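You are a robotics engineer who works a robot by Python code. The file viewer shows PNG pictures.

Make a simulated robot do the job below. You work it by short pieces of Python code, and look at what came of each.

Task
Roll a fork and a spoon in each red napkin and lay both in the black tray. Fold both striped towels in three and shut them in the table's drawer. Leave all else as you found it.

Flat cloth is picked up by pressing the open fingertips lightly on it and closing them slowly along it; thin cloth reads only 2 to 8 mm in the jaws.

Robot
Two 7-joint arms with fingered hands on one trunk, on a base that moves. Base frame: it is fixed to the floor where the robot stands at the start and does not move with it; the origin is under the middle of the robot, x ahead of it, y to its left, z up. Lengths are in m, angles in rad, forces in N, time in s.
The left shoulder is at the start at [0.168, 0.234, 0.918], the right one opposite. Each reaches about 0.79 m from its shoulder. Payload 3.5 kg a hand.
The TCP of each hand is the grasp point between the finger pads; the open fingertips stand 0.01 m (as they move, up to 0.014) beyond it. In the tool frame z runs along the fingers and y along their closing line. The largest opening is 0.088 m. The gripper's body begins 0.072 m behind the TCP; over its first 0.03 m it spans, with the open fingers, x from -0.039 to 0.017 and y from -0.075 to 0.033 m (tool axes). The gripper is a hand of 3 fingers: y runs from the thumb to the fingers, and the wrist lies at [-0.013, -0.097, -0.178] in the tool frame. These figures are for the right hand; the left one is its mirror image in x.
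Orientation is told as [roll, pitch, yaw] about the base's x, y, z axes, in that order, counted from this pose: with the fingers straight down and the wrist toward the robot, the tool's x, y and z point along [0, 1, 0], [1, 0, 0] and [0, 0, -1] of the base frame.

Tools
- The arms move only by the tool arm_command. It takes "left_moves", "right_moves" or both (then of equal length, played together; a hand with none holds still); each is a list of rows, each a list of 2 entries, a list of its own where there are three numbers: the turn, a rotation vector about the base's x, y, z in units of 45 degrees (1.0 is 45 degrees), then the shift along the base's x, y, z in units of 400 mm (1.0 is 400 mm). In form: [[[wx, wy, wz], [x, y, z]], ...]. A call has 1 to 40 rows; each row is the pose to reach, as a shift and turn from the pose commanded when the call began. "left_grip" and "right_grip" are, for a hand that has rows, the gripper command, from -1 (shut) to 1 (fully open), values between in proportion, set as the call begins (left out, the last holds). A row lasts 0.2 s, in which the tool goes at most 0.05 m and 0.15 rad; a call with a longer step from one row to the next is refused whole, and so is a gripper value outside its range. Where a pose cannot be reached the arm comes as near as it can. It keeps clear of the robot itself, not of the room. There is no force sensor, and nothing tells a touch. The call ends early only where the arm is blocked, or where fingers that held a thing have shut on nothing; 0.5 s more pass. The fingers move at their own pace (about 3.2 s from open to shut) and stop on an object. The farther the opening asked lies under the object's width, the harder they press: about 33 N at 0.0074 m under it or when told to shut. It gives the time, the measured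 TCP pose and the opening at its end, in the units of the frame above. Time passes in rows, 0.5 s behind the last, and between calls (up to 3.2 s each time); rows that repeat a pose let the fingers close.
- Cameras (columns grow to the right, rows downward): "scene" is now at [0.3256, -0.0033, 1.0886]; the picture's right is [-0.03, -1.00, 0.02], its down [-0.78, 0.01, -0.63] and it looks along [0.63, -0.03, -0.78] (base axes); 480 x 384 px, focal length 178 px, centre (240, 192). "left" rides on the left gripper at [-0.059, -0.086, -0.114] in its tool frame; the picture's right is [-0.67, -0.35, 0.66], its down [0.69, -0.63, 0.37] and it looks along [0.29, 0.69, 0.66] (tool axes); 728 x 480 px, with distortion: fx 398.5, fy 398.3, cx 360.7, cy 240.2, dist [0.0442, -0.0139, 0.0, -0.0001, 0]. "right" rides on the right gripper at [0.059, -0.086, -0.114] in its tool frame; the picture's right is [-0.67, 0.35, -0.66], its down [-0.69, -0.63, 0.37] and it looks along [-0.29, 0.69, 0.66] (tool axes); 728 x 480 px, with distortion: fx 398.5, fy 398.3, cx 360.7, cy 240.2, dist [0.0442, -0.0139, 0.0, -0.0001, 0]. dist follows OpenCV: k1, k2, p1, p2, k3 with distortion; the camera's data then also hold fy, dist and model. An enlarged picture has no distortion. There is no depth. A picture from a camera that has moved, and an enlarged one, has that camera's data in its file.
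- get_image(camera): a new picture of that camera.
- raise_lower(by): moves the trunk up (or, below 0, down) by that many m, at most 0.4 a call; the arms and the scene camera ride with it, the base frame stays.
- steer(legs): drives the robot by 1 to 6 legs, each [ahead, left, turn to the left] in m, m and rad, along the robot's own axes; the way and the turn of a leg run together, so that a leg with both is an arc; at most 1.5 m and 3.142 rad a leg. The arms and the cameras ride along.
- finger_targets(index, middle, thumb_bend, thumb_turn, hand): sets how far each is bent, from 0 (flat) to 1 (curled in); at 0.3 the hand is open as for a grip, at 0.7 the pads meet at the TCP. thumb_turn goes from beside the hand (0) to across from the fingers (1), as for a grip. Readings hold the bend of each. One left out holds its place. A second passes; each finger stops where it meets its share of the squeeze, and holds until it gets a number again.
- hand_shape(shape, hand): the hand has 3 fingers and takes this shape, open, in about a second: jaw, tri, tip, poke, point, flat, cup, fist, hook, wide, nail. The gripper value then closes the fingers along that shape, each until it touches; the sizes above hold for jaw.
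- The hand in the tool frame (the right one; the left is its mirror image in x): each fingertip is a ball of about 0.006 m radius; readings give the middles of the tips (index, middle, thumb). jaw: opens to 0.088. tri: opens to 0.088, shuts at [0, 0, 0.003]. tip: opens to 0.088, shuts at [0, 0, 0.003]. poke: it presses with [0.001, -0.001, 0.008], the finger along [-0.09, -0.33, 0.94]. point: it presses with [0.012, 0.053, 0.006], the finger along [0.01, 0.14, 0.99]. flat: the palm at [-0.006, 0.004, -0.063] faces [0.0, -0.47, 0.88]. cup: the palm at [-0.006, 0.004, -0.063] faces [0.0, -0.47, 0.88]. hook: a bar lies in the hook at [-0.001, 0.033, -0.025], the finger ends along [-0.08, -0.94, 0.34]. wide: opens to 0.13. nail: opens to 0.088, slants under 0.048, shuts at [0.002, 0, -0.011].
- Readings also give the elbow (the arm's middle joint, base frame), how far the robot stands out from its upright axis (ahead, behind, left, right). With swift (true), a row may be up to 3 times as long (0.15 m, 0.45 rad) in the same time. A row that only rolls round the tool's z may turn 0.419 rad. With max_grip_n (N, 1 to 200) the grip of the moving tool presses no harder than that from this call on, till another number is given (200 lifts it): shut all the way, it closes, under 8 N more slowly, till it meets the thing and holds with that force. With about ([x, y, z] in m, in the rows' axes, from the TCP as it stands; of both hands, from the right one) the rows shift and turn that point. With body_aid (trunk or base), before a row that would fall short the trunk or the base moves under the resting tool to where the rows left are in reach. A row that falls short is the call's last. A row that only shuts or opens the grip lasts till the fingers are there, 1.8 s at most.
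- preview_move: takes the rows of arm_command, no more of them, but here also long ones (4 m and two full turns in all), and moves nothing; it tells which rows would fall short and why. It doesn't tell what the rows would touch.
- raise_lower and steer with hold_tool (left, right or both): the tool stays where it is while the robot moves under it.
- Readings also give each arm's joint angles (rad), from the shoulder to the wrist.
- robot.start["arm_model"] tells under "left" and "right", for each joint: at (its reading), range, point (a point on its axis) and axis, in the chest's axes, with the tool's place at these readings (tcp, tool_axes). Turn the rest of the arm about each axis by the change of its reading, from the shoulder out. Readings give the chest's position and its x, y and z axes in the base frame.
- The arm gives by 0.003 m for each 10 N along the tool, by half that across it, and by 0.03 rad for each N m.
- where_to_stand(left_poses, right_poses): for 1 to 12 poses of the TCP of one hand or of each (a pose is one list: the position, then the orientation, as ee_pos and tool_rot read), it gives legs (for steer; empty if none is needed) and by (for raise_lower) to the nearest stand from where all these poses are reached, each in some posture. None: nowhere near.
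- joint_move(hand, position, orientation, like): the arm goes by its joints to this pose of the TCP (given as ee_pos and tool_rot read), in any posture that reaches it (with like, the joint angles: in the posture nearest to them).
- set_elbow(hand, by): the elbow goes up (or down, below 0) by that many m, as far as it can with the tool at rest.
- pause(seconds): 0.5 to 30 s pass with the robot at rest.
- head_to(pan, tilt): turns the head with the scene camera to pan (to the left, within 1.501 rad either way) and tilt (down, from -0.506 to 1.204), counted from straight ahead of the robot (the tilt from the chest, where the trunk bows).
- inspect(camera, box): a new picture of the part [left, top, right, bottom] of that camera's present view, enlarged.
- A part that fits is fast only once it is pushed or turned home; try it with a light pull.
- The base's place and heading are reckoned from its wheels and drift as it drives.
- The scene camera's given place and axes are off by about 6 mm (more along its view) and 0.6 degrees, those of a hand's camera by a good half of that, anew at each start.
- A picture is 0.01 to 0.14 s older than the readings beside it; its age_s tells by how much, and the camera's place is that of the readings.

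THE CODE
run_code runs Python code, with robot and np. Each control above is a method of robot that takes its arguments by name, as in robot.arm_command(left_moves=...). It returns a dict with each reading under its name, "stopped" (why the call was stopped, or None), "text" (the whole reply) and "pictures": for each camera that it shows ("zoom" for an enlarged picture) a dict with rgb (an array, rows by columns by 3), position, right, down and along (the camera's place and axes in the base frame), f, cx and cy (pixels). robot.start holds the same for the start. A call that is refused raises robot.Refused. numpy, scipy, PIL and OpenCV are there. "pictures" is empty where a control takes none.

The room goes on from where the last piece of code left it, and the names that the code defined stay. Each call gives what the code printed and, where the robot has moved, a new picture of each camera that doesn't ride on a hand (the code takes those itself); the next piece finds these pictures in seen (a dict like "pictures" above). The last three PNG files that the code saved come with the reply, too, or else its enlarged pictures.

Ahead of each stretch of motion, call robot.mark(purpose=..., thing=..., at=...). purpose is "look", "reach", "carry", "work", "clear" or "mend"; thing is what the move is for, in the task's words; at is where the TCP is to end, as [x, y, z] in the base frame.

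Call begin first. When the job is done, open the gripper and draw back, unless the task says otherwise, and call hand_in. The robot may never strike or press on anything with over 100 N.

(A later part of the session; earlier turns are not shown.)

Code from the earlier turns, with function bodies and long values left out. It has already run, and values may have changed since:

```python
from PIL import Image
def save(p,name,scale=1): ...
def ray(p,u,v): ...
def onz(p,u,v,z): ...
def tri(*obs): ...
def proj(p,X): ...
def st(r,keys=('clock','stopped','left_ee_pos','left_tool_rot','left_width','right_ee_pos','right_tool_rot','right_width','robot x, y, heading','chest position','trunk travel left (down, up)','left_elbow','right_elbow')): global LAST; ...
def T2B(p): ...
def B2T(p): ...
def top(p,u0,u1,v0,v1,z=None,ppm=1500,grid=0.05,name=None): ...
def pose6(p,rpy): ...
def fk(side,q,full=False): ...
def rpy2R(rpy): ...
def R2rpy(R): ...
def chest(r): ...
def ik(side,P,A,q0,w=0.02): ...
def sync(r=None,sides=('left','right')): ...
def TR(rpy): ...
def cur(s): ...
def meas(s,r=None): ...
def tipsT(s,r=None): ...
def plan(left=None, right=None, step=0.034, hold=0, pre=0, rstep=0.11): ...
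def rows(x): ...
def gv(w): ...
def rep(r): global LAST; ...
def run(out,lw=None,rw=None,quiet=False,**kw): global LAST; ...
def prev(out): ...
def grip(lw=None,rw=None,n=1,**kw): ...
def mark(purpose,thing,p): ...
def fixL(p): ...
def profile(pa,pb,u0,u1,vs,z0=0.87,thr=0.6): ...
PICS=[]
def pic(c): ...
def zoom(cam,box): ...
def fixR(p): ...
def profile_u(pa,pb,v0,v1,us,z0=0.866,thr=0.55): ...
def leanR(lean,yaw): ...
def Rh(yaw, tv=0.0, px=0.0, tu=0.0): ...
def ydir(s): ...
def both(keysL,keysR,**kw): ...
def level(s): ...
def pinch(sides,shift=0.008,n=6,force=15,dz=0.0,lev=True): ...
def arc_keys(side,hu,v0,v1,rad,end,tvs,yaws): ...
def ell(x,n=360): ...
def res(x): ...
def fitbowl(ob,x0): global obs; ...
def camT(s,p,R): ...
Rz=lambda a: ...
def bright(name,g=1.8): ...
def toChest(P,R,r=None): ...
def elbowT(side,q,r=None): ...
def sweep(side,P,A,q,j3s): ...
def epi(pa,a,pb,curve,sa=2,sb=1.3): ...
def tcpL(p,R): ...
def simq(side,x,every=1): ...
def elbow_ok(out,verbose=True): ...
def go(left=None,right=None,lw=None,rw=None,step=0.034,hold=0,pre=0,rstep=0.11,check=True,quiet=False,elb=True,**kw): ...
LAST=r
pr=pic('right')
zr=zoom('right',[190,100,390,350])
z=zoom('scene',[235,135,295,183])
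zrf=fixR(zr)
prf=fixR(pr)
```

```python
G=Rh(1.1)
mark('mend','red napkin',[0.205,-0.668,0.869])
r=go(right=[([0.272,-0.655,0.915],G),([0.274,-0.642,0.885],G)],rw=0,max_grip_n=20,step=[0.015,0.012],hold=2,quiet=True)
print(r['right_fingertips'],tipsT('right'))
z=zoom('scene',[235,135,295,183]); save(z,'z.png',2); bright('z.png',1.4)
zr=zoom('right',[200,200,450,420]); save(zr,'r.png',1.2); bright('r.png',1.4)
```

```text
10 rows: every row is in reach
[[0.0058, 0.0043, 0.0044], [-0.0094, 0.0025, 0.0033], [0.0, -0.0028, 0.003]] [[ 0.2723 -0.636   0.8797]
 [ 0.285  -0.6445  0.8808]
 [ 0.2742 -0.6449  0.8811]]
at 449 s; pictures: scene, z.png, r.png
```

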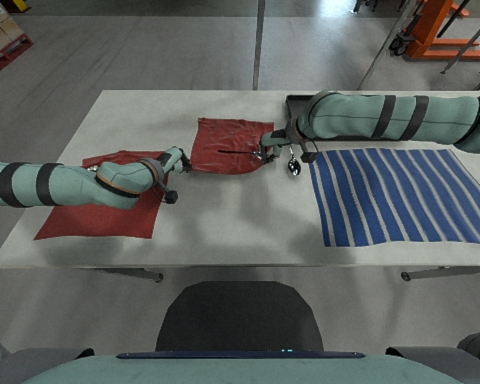

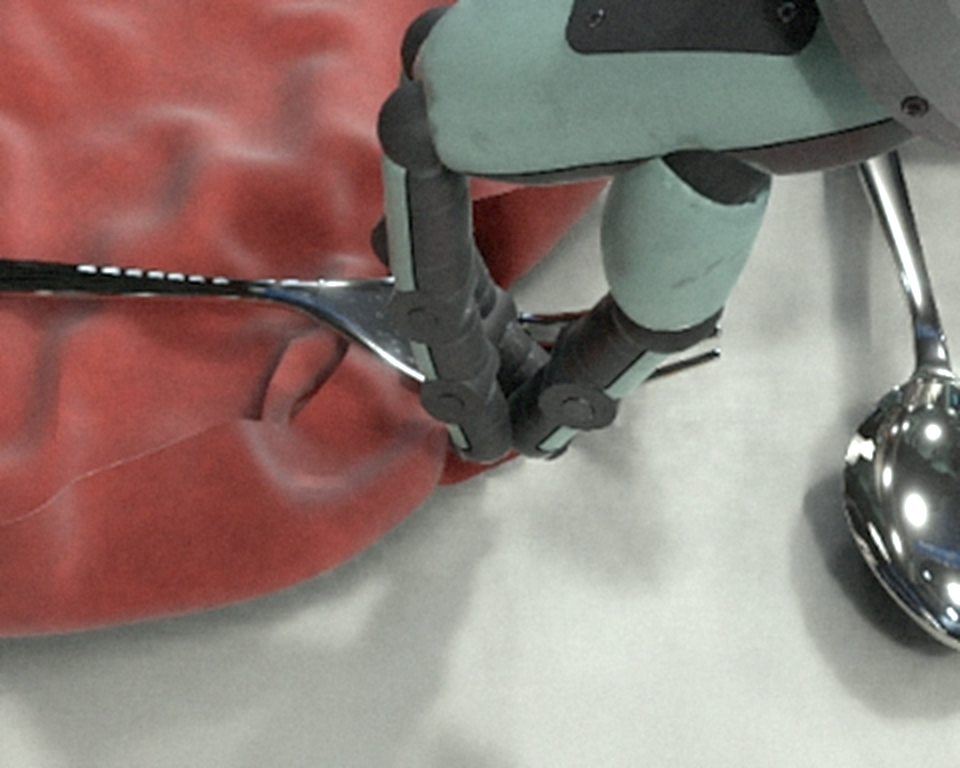

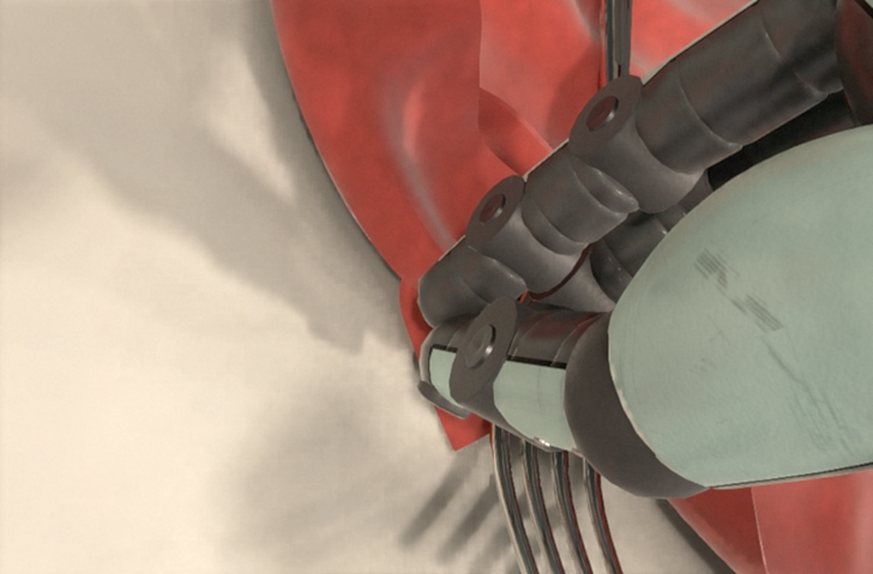

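```python
r=go(right=[([0.275,-0.635,0.8675],G)],step=0.008,quiet=True)
r=go(right=[([0.24,-0.652,0.8675],G),([0.212,-0.662,0.8675],G)],step=0.014,quiet=True)
z=zoom('scene',[180,105,320,217]); save(z,'z.png',2)
pr=pic('right'); save(pr,'r.png',1.3)
```

```text
3 rows: every row is in reach
5 rows: every row is in reach
at 453 s; pictures: scene, z.png, r.png
```

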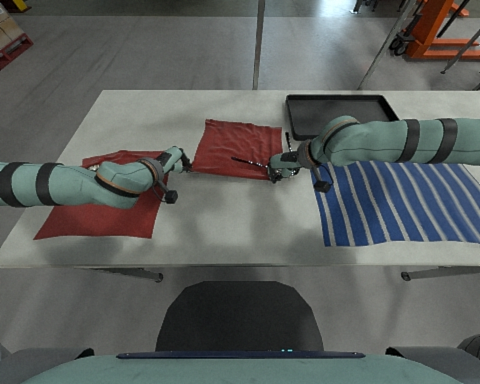

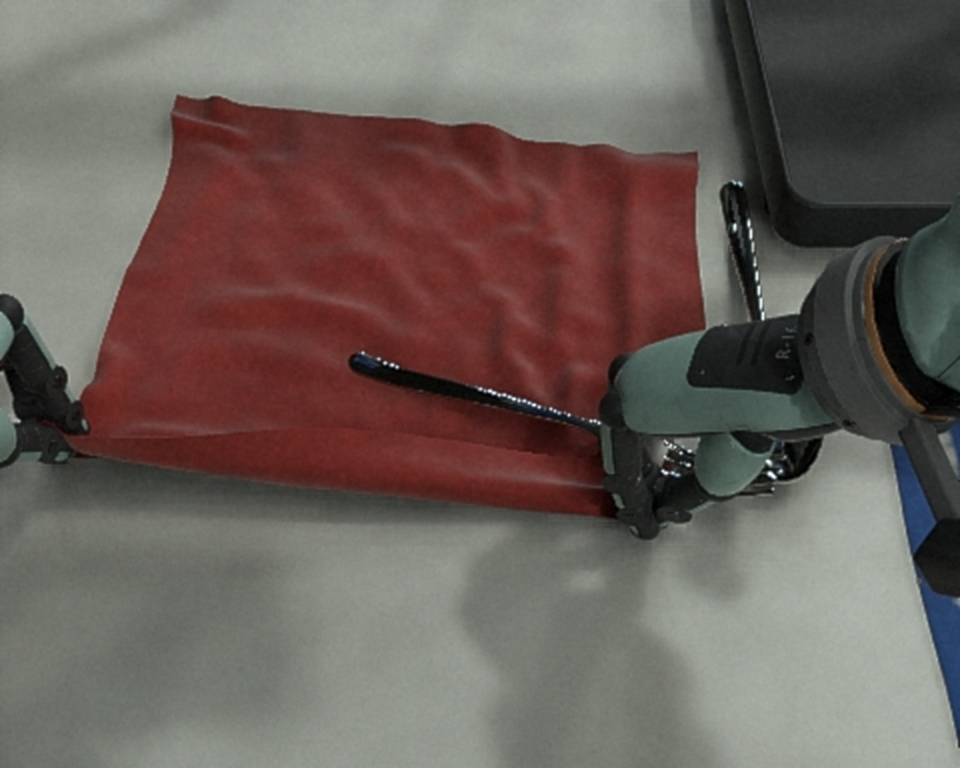

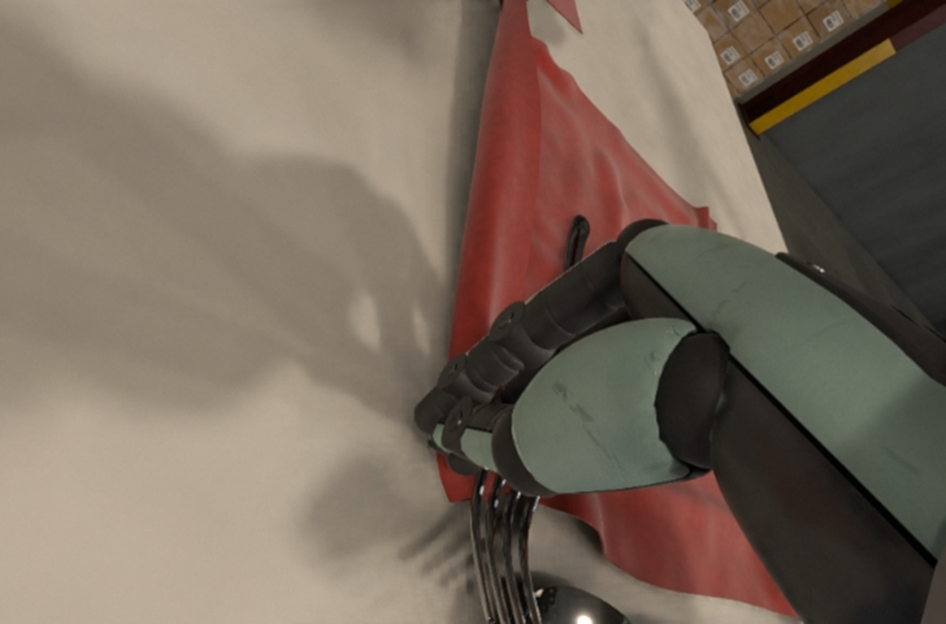

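```python
mark('clear','red napkin',[0.20,-0.68,0.95])
r=go(right=[([0.208,-0.662,0.89],G),([0.23,-0.72,0.96],Rh(1.0))],rw=0.0,step=[0.012,0.025],quiet=True)
z=zoom('scene',[200,125,320,221]); save(z,'z.png',2); bright('z.png',1.3)
pr=pic('right'); save(pr,'r.png',1.3); bright('r.png',1.3)
```

```text
6 rows: every row is in reach
at 455 s; pictures: scene, z.png, r.png
```

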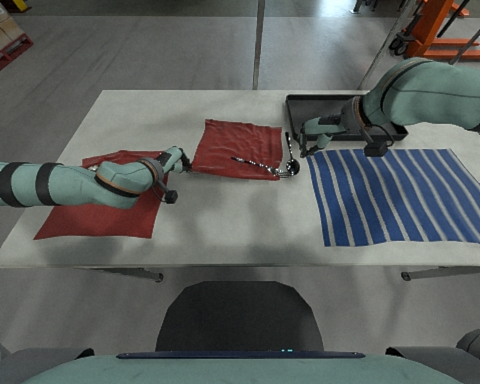

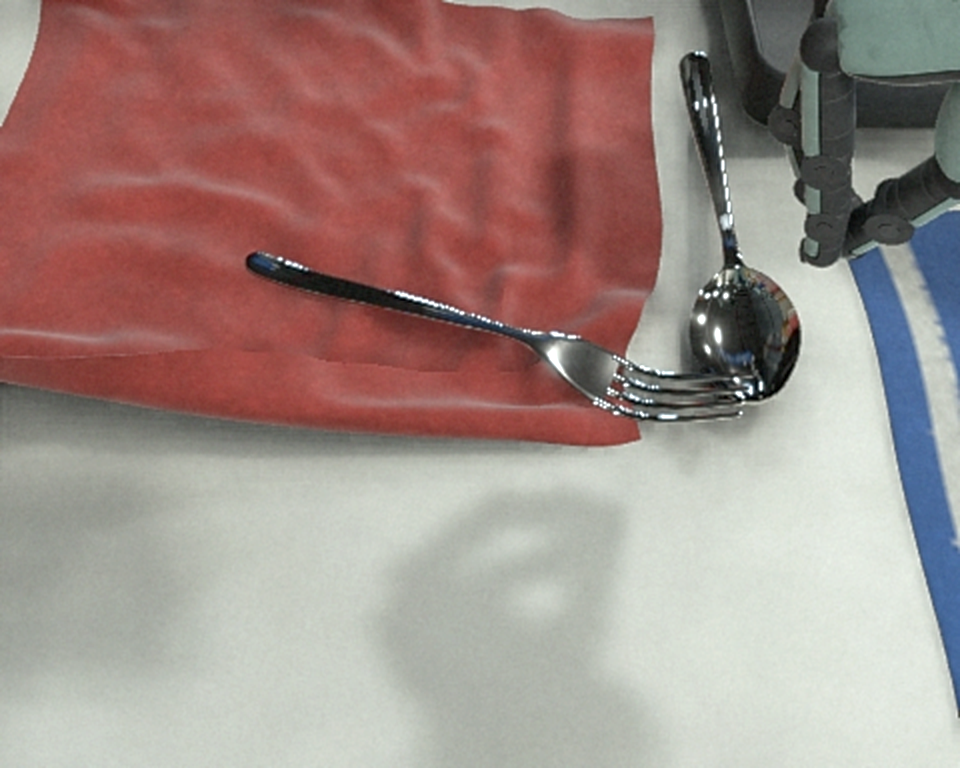

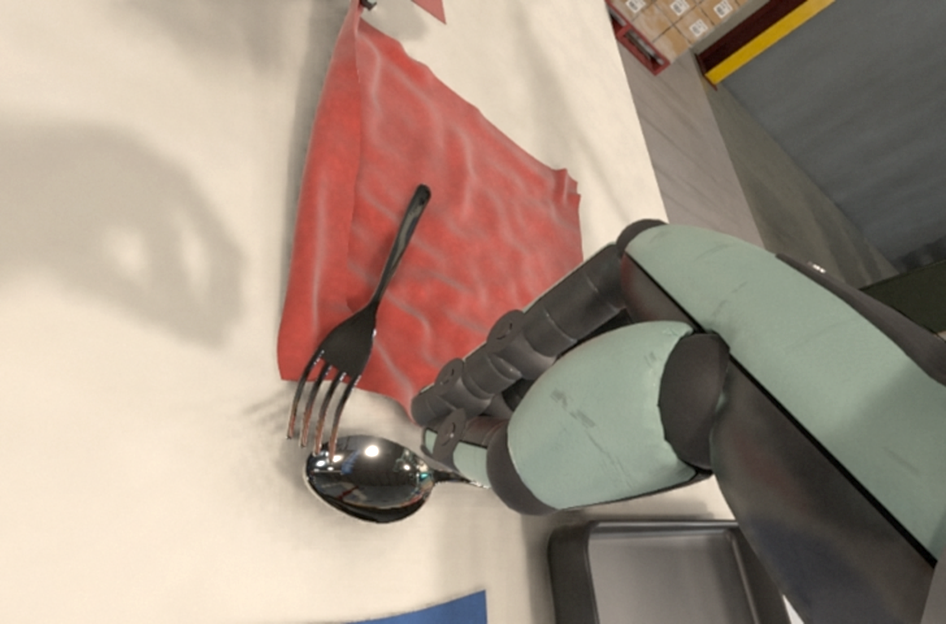

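```python
zr=zoom('right',[190,130,390,370]); save(zr,'r.png',1.5); bright('r.png',1.4)
z=zoom('scene',[250,150,300,190]); save(z,'z.png',2); bright('z.png',1.4)
pl=pic('left'); save(pl,'l.png',1.3); bright('l.png',1.5)
```

```text
at 455 s; pictures: r.png, z.png, l.png
```

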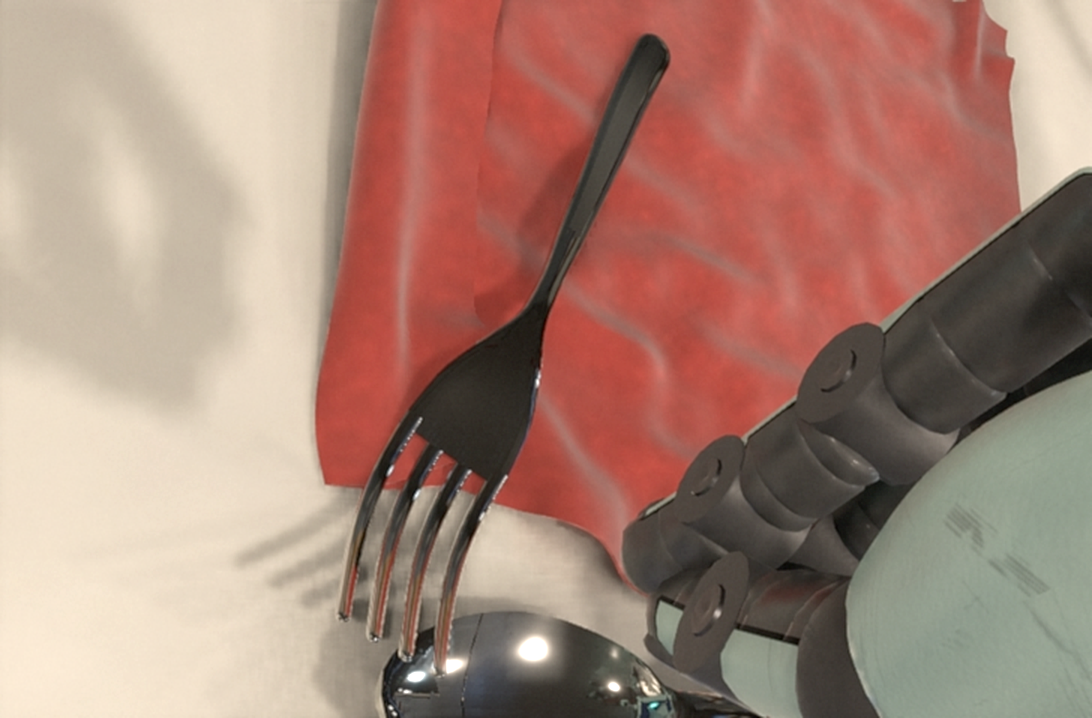

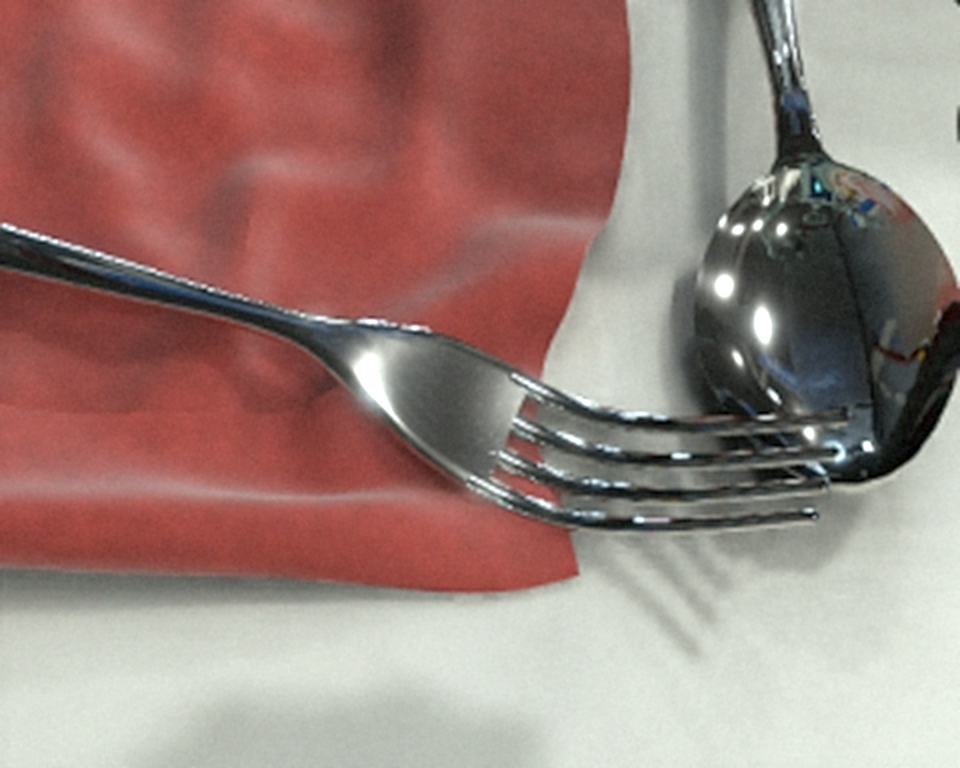

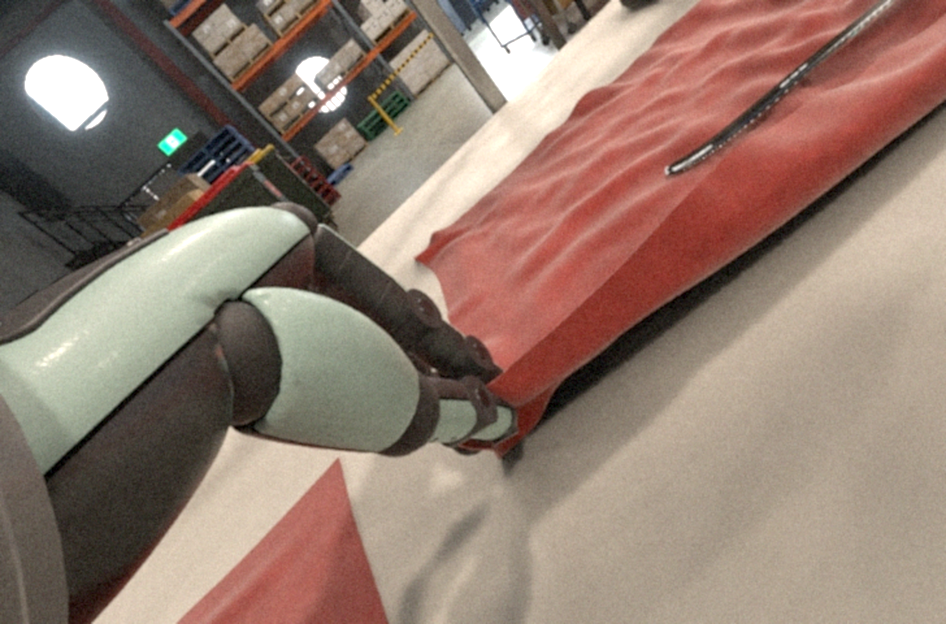

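```python
zrf=fixR(zr);plf=fixL(pl)
for n,a,b in [('tipnear',(816,515),(343,616)),('tipfar',(847,413),(441,672)),('rootnear',(470,480),(408,414)),('rootfar',(515,377),(508,476)),('neck',(300,332),(538,303)),('corner',(578,573),(325,484)),('shadow',(700,657),(237,559))]:
    t=tri((z,a[0]/2,a[1]/2),(zrf,b[0]/1.5,b[1]/1.5)); print(n,B2T(t[0]),t[1])
t=tri((plf,667/1.3,170/1.3),(zrf,655/1.5,36/1.5)); print('end',B2T(t[0]),t[1])
top(zrf,0.19,0.33,-0.74,-0.50,z=0.872,ppm=4000,name='t.png',grid=0.01)
```

```text
tipnear [ 0.2193 -0.708   0.8758] [0.0002, 0.0002]
tipfar [ 0.2387 -0.7159  0.8745] [0.0001, 0.0001]
rootnear [ 0.2358 -0.6619  0.8615] [0.0004, 0.0004]
rootfar [ 0.2584 -0.6711  0.8598] [0.0012, 0.0012]
neck [ 0.2567 -0.6359  0.8738] [0.0013, 0.0013]
corner [ 0.2221 -0.6776  0.8564] [0.0005, 0.0005]
shadow [ 0.2075 -0.6942  0.8557] [0.0005, 0.0005]
end [ 0.3012 -0.5336  0.866 ] [0.0009, 0.0009]
at 455 s; pictures: t.png
```

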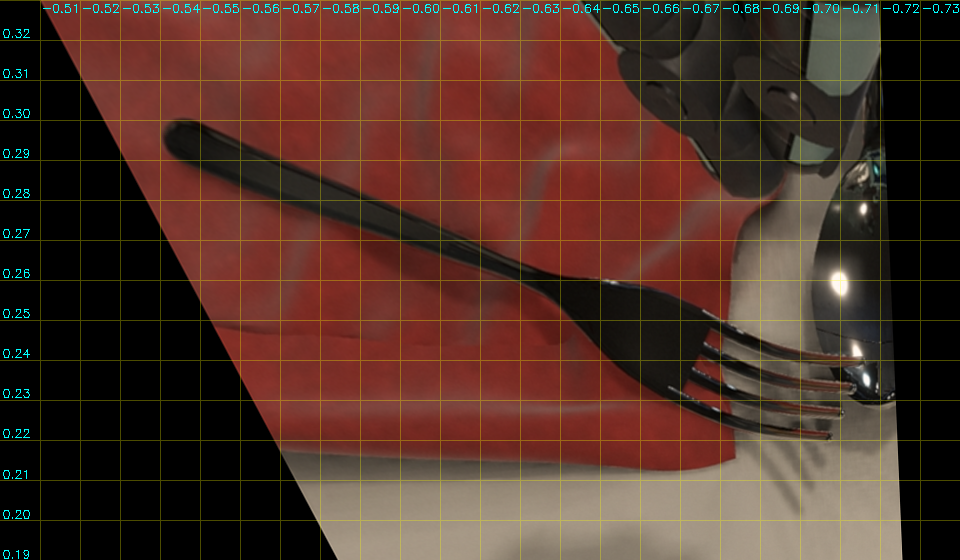

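```python
F=Rh(-0.36,tu=0.12)
mark('reach','fork',[0.250,-0.650,0.8755])
r=go(right=[([0.245,-0.665,0.925],Rh(-0.1,tu=0.1)),([0.2495,-0.650,0.897],F),([0.2495,-0.650,0.8755],F)],rw=0.032,step=[0.02,0.015,0.01],rstep=0.13)
print(tipsT('right'))
zr=zoom('right',[200,200,480,440]); save(zr,'r.png',1.3); bright('r.png',1.4)
```

```text
14 rows: every row is in reach
right elbow clearance 0.232 at [ 0.125 -0.916  1.158] end q [ 1.78  0.89 -1.65  2.11  1.44 -1.66  2.64] min|j6| 0.88
t 458.0 stopped None 
  left: [ 0.2467 -0.4152  0.8843] [-0.157 -0.356 -0.239] w=0.0 err=[ 1.7066 -0.0471  0.3   ] 
  right: [ 0.2504 -0.6499  0.8749] [ 0.115  0.044 -0.356] w=0.0331 err=[ 0.8709  0.1843 -0.6   ]
  NOTE ["right joints allow a turn about the tool's z of: [0.349, -1.222]"]
  elbows [ 0.032 -0.078  1.104] [ 0.125 -0.916  1.163]
[[ 0.2732 -0.6525  0.8707]
 [ 0.268  -0.6665  0.8693]
 [ 0.2287 -0.642   0.8741]]
at 458 s; pictures: scene, r.png
```

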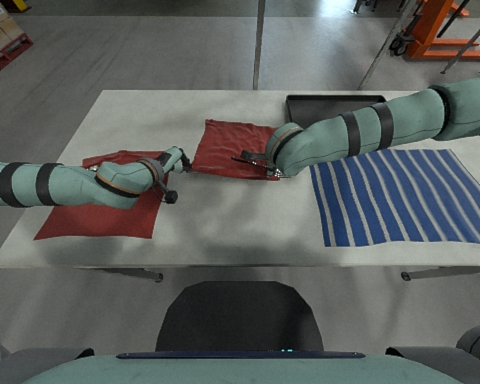

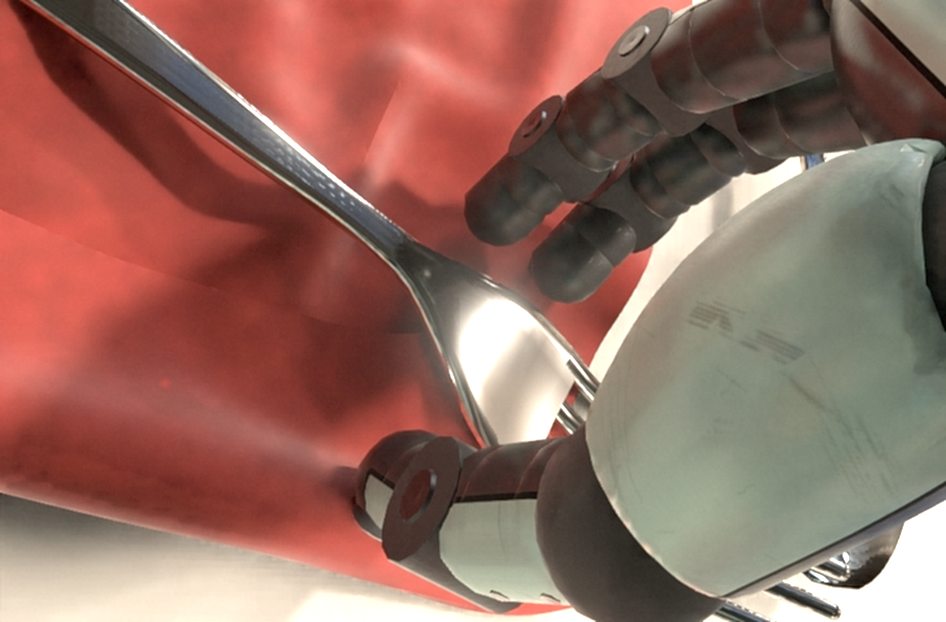

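```python
F=Rh(-0.36,tu=0.1,tv=-0.05)
r=go(right=[([0.2495,-0.650,0.876],F)],rw=0,hold=5,max_grip_n=9,quiet=True)
print(r['right_fingertips'],r['right_bend'],r['right_width'])
zr=zoom('right',[200,200,480,440]); save(zr,'r.png',1.3); bright('r.png',1.4)
```

```text
6 rows: every row is in reach
[[0.0057, 0.0066, 0.0032], [-0.0091, 0.0108, 0.0028], [0.0001, -0.0111, 0.001]] [0.7, 0.65, 0.65, 1.0] 0.0094
at 463 s; pictures: scene, r.png
```

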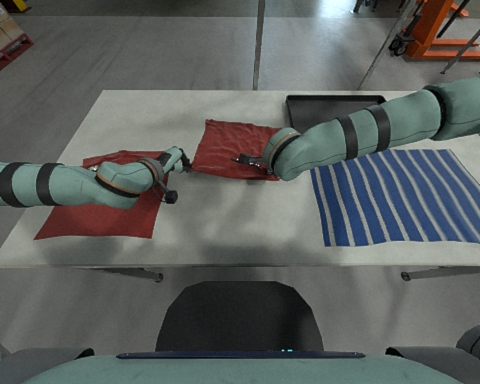

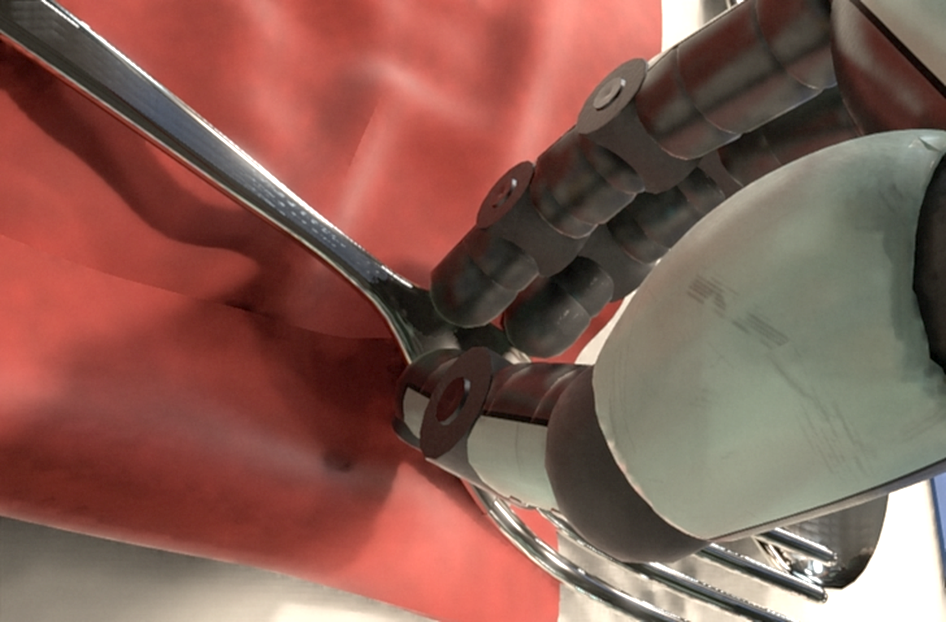

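```python
F=Rh(-0.36,tu=0.05,tv=-0.04)
r=go(right=[([0.2497,-0.6475,0.878],F)],rw=0.03,hold=3,quiet=True)
r=go(right=[([0.2497,-0.6475,0.873],F)],quiet=True)
print(tipsT('right'))
zr=zoom('right',[200,200,480,440]); save(zr,'r0.png',1.0); bright('r0.png',1.4)
r=run({'right':np.zeros((6,6))},rw=0,max_grip_n=9,quiet=True)
print(r['right_fingertips'],r['right_bend'],r['right_width'])
zr=zoom('right',[200,200,480,440]); save(zr,'r.png',1.3); bright('r.png',1.4)
```

```text
4 rows: every row is in reach
1 rows: every row is in reach
[[ 0.2736 -0.6509  0.871 ]
 [ 0.2685 -0.6638  0.8703]
 [ 0.2309 -0.6401  0.8703]]
[[0.0046, 0.0066, 0.0035], [-0.009, 0.0124, 0.003], [-0.0001, -0.0133, 0.0027]] [0.68, 0.64, 0.64, 1.0] 0.0097
at 472 s; pictures: scene, r0.png, r.png
```

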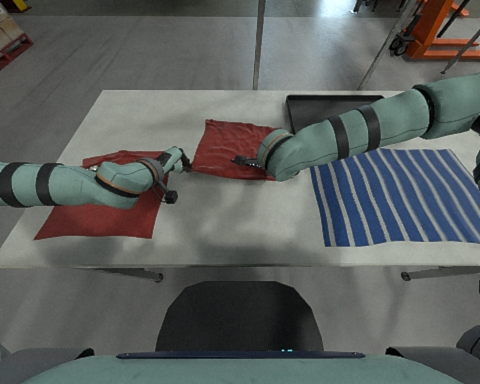

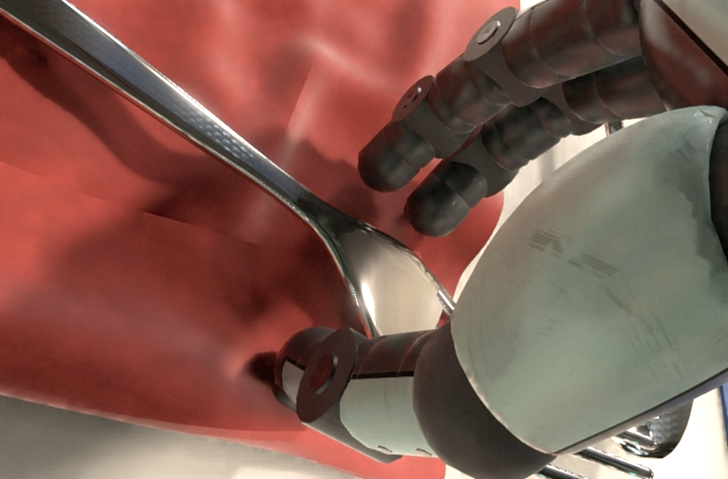

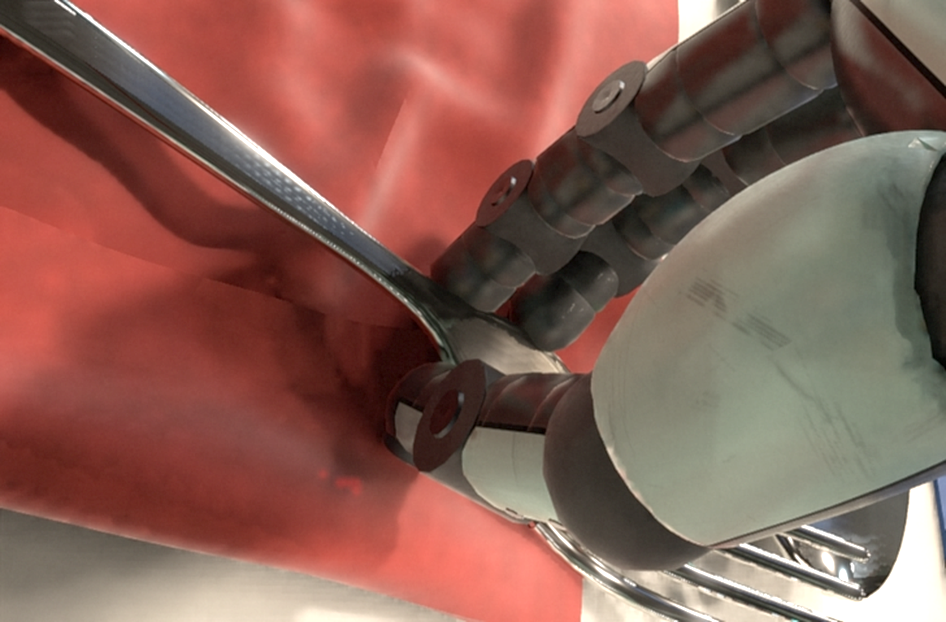

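```python
mark('carry','fork',[0.375,-0.615,0.88])
r=go(right=[([0.251,-0.646,0.895],F)],step=0.008,quiet=True)
print(r['right_fingertips'],r['right_bend'],r['right_width'])
pr=pic('right'); save(pr,'r.png',1.3); bright('r.png',1.3)
pl=pic('left'); save(pl,'l.png',1.3); bright('l.png',1.3)
```

```text
3 rows: every row is in reach
[[0.0051, 0.0034, 0.0031], [-0.0096, 0.0083, 0.0027], [-0.0001, -0.0073, 0.0015]] [0.7, 0.69, 0.68, 1.0] 0.0031
at 474 s; pictures: scene, r.png, l.png
```

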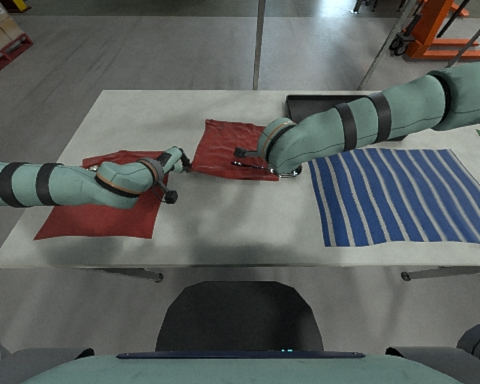

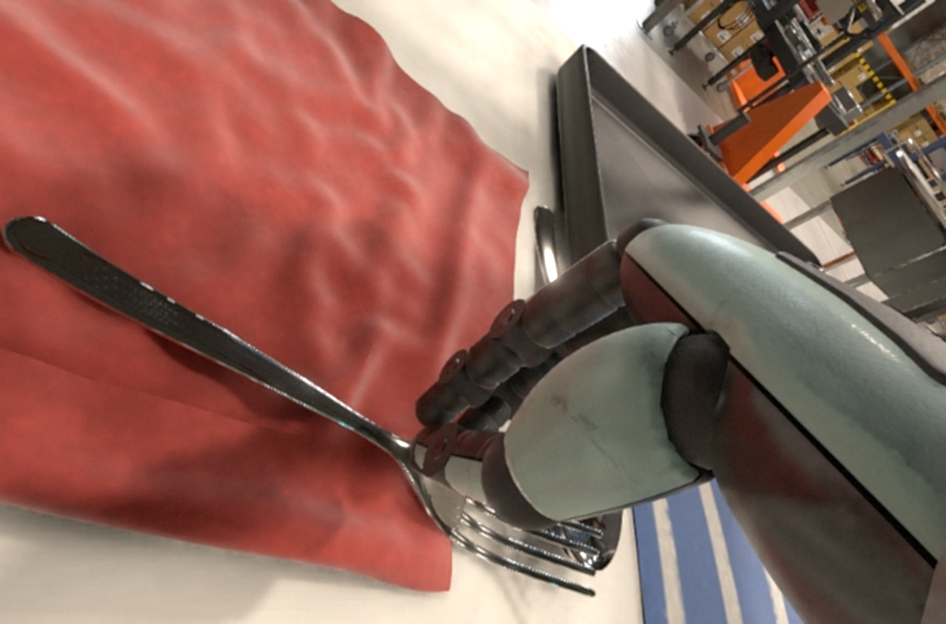

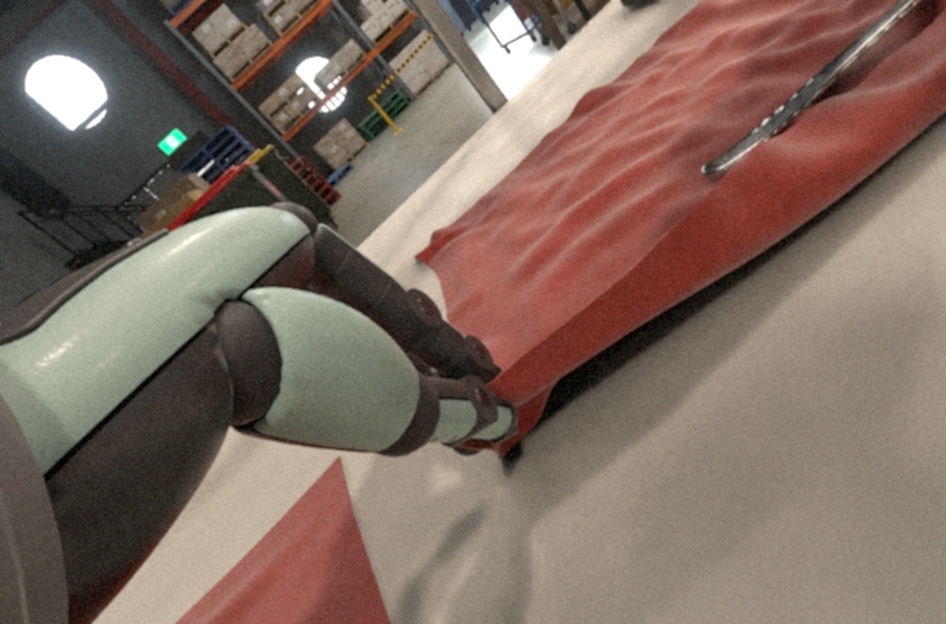

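```python
prf=fixR(pr);plf=fixL(pl)
t=tri((plf,703/1.3,170/1.3),(prf,8/1.3,228/1.3)); print('end',B2T(t[0]),t[1])
for n,a,zz in [('neck',(400,450),0.876),('n2',(330,405),0.877),('tipnear',(593,592),0.880),('rootnear',(445,530),0.866)]:
    print(n,B2T(onz(prf,a[0]/1.3,a[1]/1.3,zz)))
im=np.array(Image.open('l.png')).copy()
for a in [(400,450),(330,405),(250,358),(150,305)]:
    for zz in (0.866,0.871,0.876,0.881):
        X=onz(prf,a[0]/1.3,a[1]/1.3,zz);q=proj(plf,X[None])[0]*1.3; print(a,zz,q.round())
```

```text
end [ 0.2766 -0.5311  0.8685] [0.0016, 0.0016]
neck [ 0.2483 -0.6423  0.876 ]
n2 [ 0.2543 -0.6169  0.877 ]
tipnear [ 0.2202 -0.722   0.88  ]
rootnear [ 0.2316 -0.6685  0.866 ]
(400, 450) 0.866 [1020.  -74.]
(400, 450) 0.871 [1019.  -86.]
(400, 450) 0.876 [1019.  -98.]
(400, 450) 0.881 [1018. -111.]
(330, 405) 0.866 [939. -11.]
(330, 405) 0.871 [939. -23.]
(330, 405) 0.876 [940. -36.]
(330, 405) 0.881 [940. -49.]
(250, 358) 0.866 [865.  48.]
(250, 358) 0.871 [866.  36.]
(250, 358) 0.876 [867.  23.]
(250, 358) 0.881 [868.   9.]
(150, 305) 0.866 [793. 108.]
(150, 305) 0.871 [795.  95.]
(150, 305) 0.876 [797.  82.]
(150, 305) 0.881 [799.  68.]
at 474 s; pictures: none, as the robot has not moved
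```

```python
print(LAST['right_joint angles'],B2T(LAST['right_elbow']))
for yw in (-1.57,-1.2):
    out=plan(right=[([0.25,-0.68,0.94],Rh(-0.8)),([0.266,-0.725,0.92],Rh(yw)),([0.266,-0.725,0.874],Rh(yw))]); prev(out); elbow_ok(out)
P,A=toChest(T2B([0.266,-0.725,0.874]),Rh(-1.57))
sweep('right',P,A,np.array([1.3,0.5,-0.9,2.1,1.4,-1.7,3.0]),np.arange(-1.6,-0.1,0.2))
```

```text
[1.871, 0.86, -1.688, 2.129, 1.508, -1.745, 2.705] [ 0.128  -0.9001  1.18  ]
13 rows: every row is in reach
right elbow clearance 0.264 at [ 0.127 -0.894  1.19 ] end q [ 2.35  0.41 -2.52  1.61  2.55 -1.35  2.95] min|j6| 1.35
10 rows: every row is in reach
right elbow clearance 0.263 at [ 0.127 -0.894  1.189] end q [ 2.37  0.49 -2.46  1.82  2.13 -1.24  2.95] min|j6| 1.24
-1.6 [ 1.75  0.75 -1.6   1.66  2.35 -2.39  3.73] [ 0.141 -0.878  1.138]
-1.4 [ 1.6   0.74 -1.4   1.66  2.48 -2.72  3.96] [ 0.139 -0.887  1.1  ]
-1.2 [ 1.5   0.73 -1.26  1.67  2.79 -3.14  4.33] [ 0.134 -0.893  1.075]
-1.0 [ 1.45  0.74 -1.19  1.69  2.75 -3.14  4.3 ] [ 0.129 -0.902  1.063]
-0.8 [ 1.39  0.75 -1.12  1.71  2.71 -3.14  4.26] [ 0.124 -0.91   1.051]
-0.6 [ 1.33  0.76 -1.04  1.73  2.66 -3.14  4.22] [ 0.117 -0.917  1.038]
-0.4 [ 1.26  0.76 -0.95  1.75  2.6  -3.14  4.17] [ 0.109 -0.924  1.023]
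-0.2 [ 1.19  0.75 -0.86  1.77  2.53 -3.14  4.11] [ 0.101 -0.929  1.006]
at 475 s; pictures: scene
```

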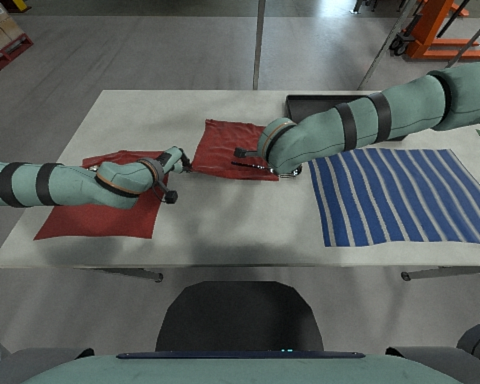

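```python
out=plan(right=[([0.25,-0.68,0.94],Rh(0.6)),([0.266,-0.725,0.92],Rh(1.57)),([0.266,-0.725,0.874],Rh(1.57)),([0.29,-0.70,0.92],Rh(2.0)),([0.29,-0.635,0.92],Rh(3.0))]); prev(out); elbow_ok(out)
print(simq('right',out['right'],3).round(2))
```

```text
Traceback (most recent call last):
  File "code195", line 2, in <module>
    out=plan(right=[([0.25,-0.68,0.94],Rh(0.6)),([0.266,-0.725,0.92],Rh(1.57)),([0.266,-0.725,0.874],Rh(1.57)),([0.29,-0.70,0.92],Rh(2.0)),([0.29,-0.635,0.92],Rh(3.0))]); prev(out); elbow_ok(out)
                                                                                                                                                                           ~~~~^^^^^
  File "code15", line 60, in prev
    r=robot.preview_move(**{s+'_moves':rows(x) for s,x in out.items()});
Refused: the rows must be a list of 1 to 40 entries
at 475 s; pictures: none, as the robot has not moved
```

```python
q=np.array(LAST['right_joint angles'])
for p,yw in [([0.25,-0.68,0.94],0.1),([0.25,-0.68,0.94],0.6),([0.26,-0.70,0.93],1.1),([0.266,-0.725,0.92],1.57),([0.266,-0.725,0.874],1.57),([0.29,-0.70,0.92],2.0),([0.29,-0.67,0.92],2.5),([0.29,-0.635,0.92],3.0),([0.29,-0.635,0.875],3.0)]:
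    P,A=toChest(T2B(p),Rh(yw)); q,e1,e2=ik('right',P,A,q); print(yw,q.round(2),round(e1,4),round(e2,3),elbowT('right',q).round(3))
```

```text
0.1 [ 1.84  1.14 -1.56  2.21  1.43 -1.42  1.94] 0.0 0.0 [ 0.084 -0.971  1.191]
0.6 [ 1.72  1.25 -1.48  2.16  1.47 -1.03  1.15] 0.0 0.0 [ 0.061 -1.002  1.175]
1.1 [ 1.5   1.27 -1.25  1.96  1.95 -0.96  0.14] 0.0 0.0 [ 0.052 -1.018  1.136]
1.57 [ 1.37  1.18 -1.1   1.71  2.4  -1.29 -0.52] 0.0 0.0 [ 0.062 -1.01   1.104]
1.57 [ 1.29  1.14 -1.12  1.69  2.32 -1.22 -0.58] 0.0 0.0 [ 0.062 -1.008  1.081]
2.0 [ 1.46  0.94 -1.12  1.37  2.64 -1.69 -0.8 ] 0.0 0.0 [ 0.109 -0.951  1.094]
2.5 [ 1.5   0.67 -1.01  1.11  2.81 -2.24 -0.89] 0.0 0.0 [ 0.139 -0.88   1.075]
3.0 [ 1.55  0.51 -1.02  1.05  2.81 -2.49 -1.08] 0.0097 0.119 [ 0.149 -0.828  1.074]
3.0 [ 1.5   0.41 -1.    0.89  2.81 -2.59 -1.1 ] 0.0036 0.042 [ 0.147 -0.806  1.051]
at 475 s; pictures: none, as the robot has not moved
```

```python
mark('clear','red napkin',[0.243,-0.415,0.915])
r=go(left=[([0.24,-0.413,0.878],Rh(-0.35,tu=-0.2,tv=0.05))],right=[([0.24,-0.66,0.925],Rh(-0.2))],quiet=True)
r=grip(lw=0.028,quiet=True)
mark('reach','spoon',[0.266,-0.725,0.92])
r=go(left=[([0.238,-0.413,0.915],Rh(-0.4,tu=-0.2,tv=0.05)),([0.25,-0.56,0.95],Rh(-1.0)),([0.266,-0.722,0.925],Rh(-1.57))],
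     right=[([0.235,-0.72,0.95],Rh(0.1)),([0.22,-0.84,0.98],Rh(0.6)),([0.21,-0.88,0.98],Rh(0.9))],lw=0.054,rw=0.035,step=[0.02,0.034,0.03])
pl=pic('left'); save(pl,'l.png',1.3); bright('l.png',1.3)
pr=pic('right'); save(pr,'r.png',1.3); bright('r.png',1.3)
z=zoom('scene',[170,100,330,228]); save(z,'z.png',2)
```

```text
4 rows: every row is in reach
t 475.3 stopped stopped in row 1 (right hand): the held thing left the tool; the commanded pose is now the measured one 
  left: [ 0.2455 -0.4147  0.8833] [-0.162 -0.302 -0.255] w=0.0 err=[ 5.7031 -1.0602  5.3   ] 
  right: [ 0.2503 -0.6489  0.8995] [ 0.056 -0.016 -0.335] w=0.0 err=[  8.9607  12.2083 -25.5   ]
  NOTE ["left joints allow a turn about the tool's z of: [5.411, -0.873]", "right joints allow a turn about the tool's z of: [0.349, -1.222]", 'stopped in row 1 (right hand): the held thing left the tool; the commanded pose is now the measured one']
Traceback (most recent call last):
  File "code197", line 3, in <module>
    r=go(left=[([0.24,-0.413,0.878],Rh(-0.35,tu=-0.2,tv=0.05))],right=[([0.24,-0.66,0.925],Rh(-0.2))],quiet=True)
  File "code172", line 27, in go
    if r['stopped']: raise RuntimeError('stopped: '+str(r['stopped']))
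                     ^^^^^^^^^^^^^^^^^^^^^^^^^^^^^^^^^^^^^^^^^^^^^^^^^
RuntimeError: stopped: stopped in row 1 (right hand): the held thing left the tool; the commanded pose is now the measured one
at 475 s; pictures: scene
```

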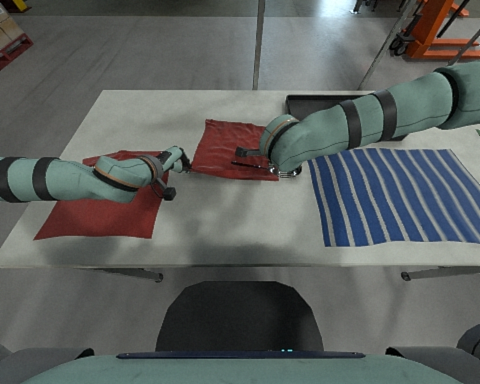

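```python
r=go(left=[([0.24,-0.413,0.878],Rh(-0.35,tu=-0.2,tv=0.05))],right=[([0.24,-0.66,0.925],Rh(-0.2))],rw=0.035,quiet=True)
r=grip(lw=0.028,quiet=True)
mark('reach','spoon',[0.266,-0.725,0.92])
r=go(left=[([0.238,-0.413,0.915],Rh(-0.4,tu=-0.2,tv=0.05)),([0.25,-0.56,0.95],Rh(-1.0)),([0.266,-0.722,0.925],Rh(-1.57))],
     right=[([0.235,-0.72,0.95],Rh(0.1)),([0.22,-0.84,0.98],Rh(0.6)),([0.21,-0.88,0.98],Rh(0.9))],lw=0.054,step=[0.02,0.034,0.03])
pl=pic('left'); save(pl,'l.png',1.3); bright('l.png',1.3)
pr=pic('right'); save(pr,'r.png',1.3); bright('r.png',1.3)
z=zoom('scene',[170,100,330,228]); save(z,'z.png',2)
```

```text
3 rows: every row is in reach
15 rows: every row is in reach
left elbow clearance 0.18 at [ 0.155 -0.366  1.106] end q [ 1.74  0.32 -1.27  1.18  2.1  -1.12 -0.12] min|j6| 0.83
right elbow clearance 0.269 at [ 0.058 -0.998  1.195] end q [ 1.65  1.86 -1.49  2.05  2.38 -0.95 -0.28] min|j6| 0.88
t 481.5 stopped None 
  left: [ 0.2665 -0.7225  0.9256] [-0.002 -0.003 -1.565] w=0.0519 err=[ 0.5181 -0.4846  0.6   ] 
  right: [ 0.2104 -0.881   0.98  ] [-0.002 -0.003  0.901] w=0.032 err=[ 0.5182 -0.9024  0.    ]
  NOTE ["left joints allow a turn about the tool's z of: [0.698, -1.396]", "right joints allow a turn about the tool's z of: [1.92, -0.698]"]
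  elbows [ 0.156 -0.362  1.116] [-0.104 -1.08   1.2  ]
at 481 s; pictures: scene, l.png, r.png, z.png
```

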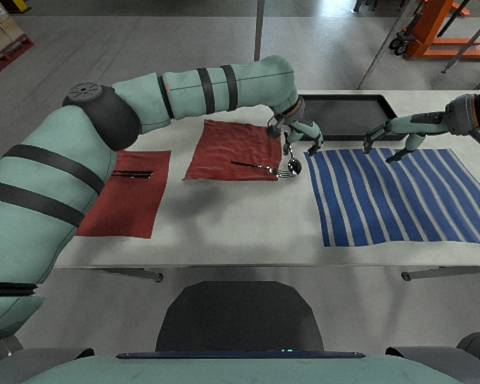

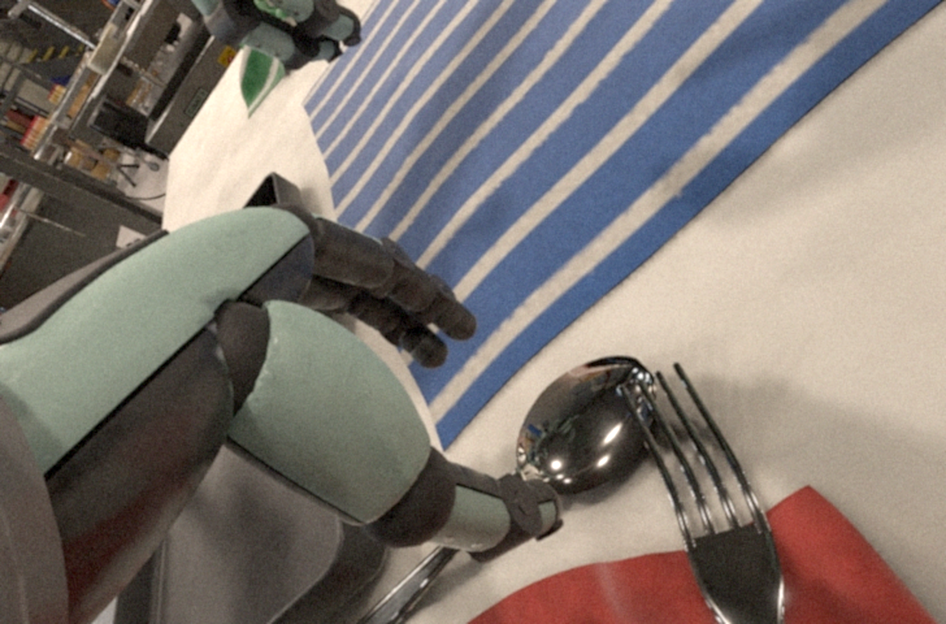

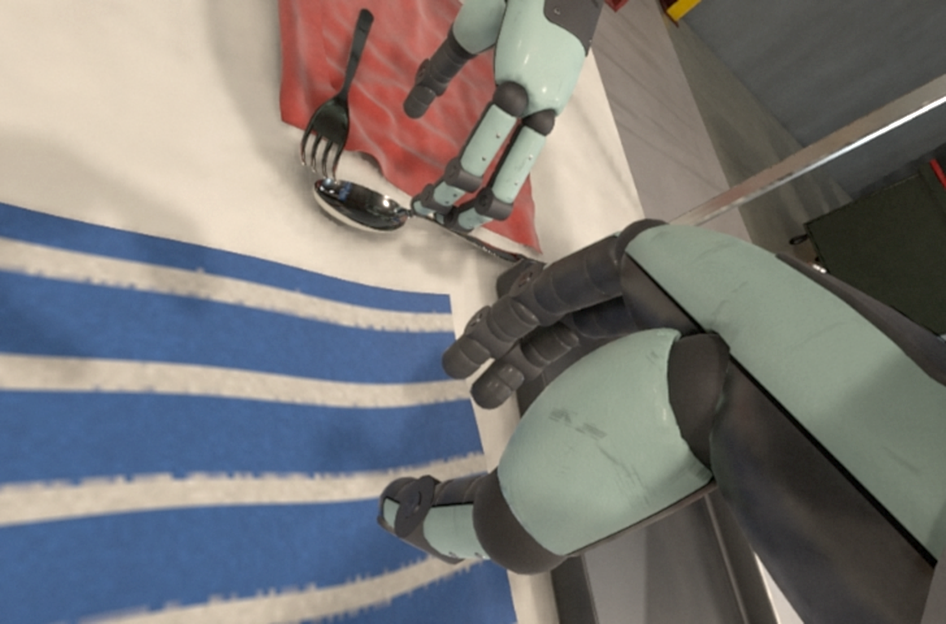

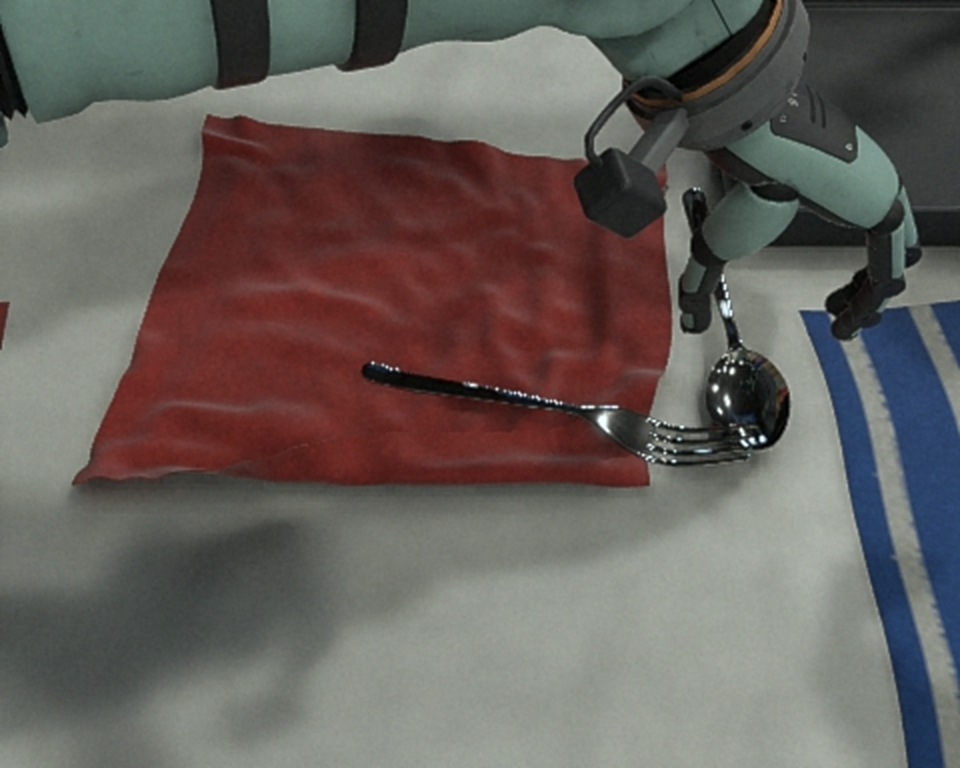

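```python
plf=fixL(pl);prf=fixR(pr)
x=fitbowl([(plf,np.array([(517,440),(530,408),(560,375),(600,357),(635,360),(655,385),(640,462),(605,484),(570,493)])/1.3),(prf,np.array([(316,186),(335,180),(370,190),(402,205),(406,218)])/1.3)],[0.26,-0.725,0.871,3.14,0,0,0.029,0.02])
print('spoon end',B2T(onz(z,693/2,190/2,0.866)))
a=top(z,0.18,0.52,-0.78,-0.36,z=0.862,ppm=2000,name='t.png')
```

```text
0.519 [ 0.2575 -0.7233  0.8756  3.1935  0.0597  0.4784  0.0291  0.0196]
spoon end [ 0.4115 -0.7179  0.866 ]
at 481 s; pictures: t.png
```

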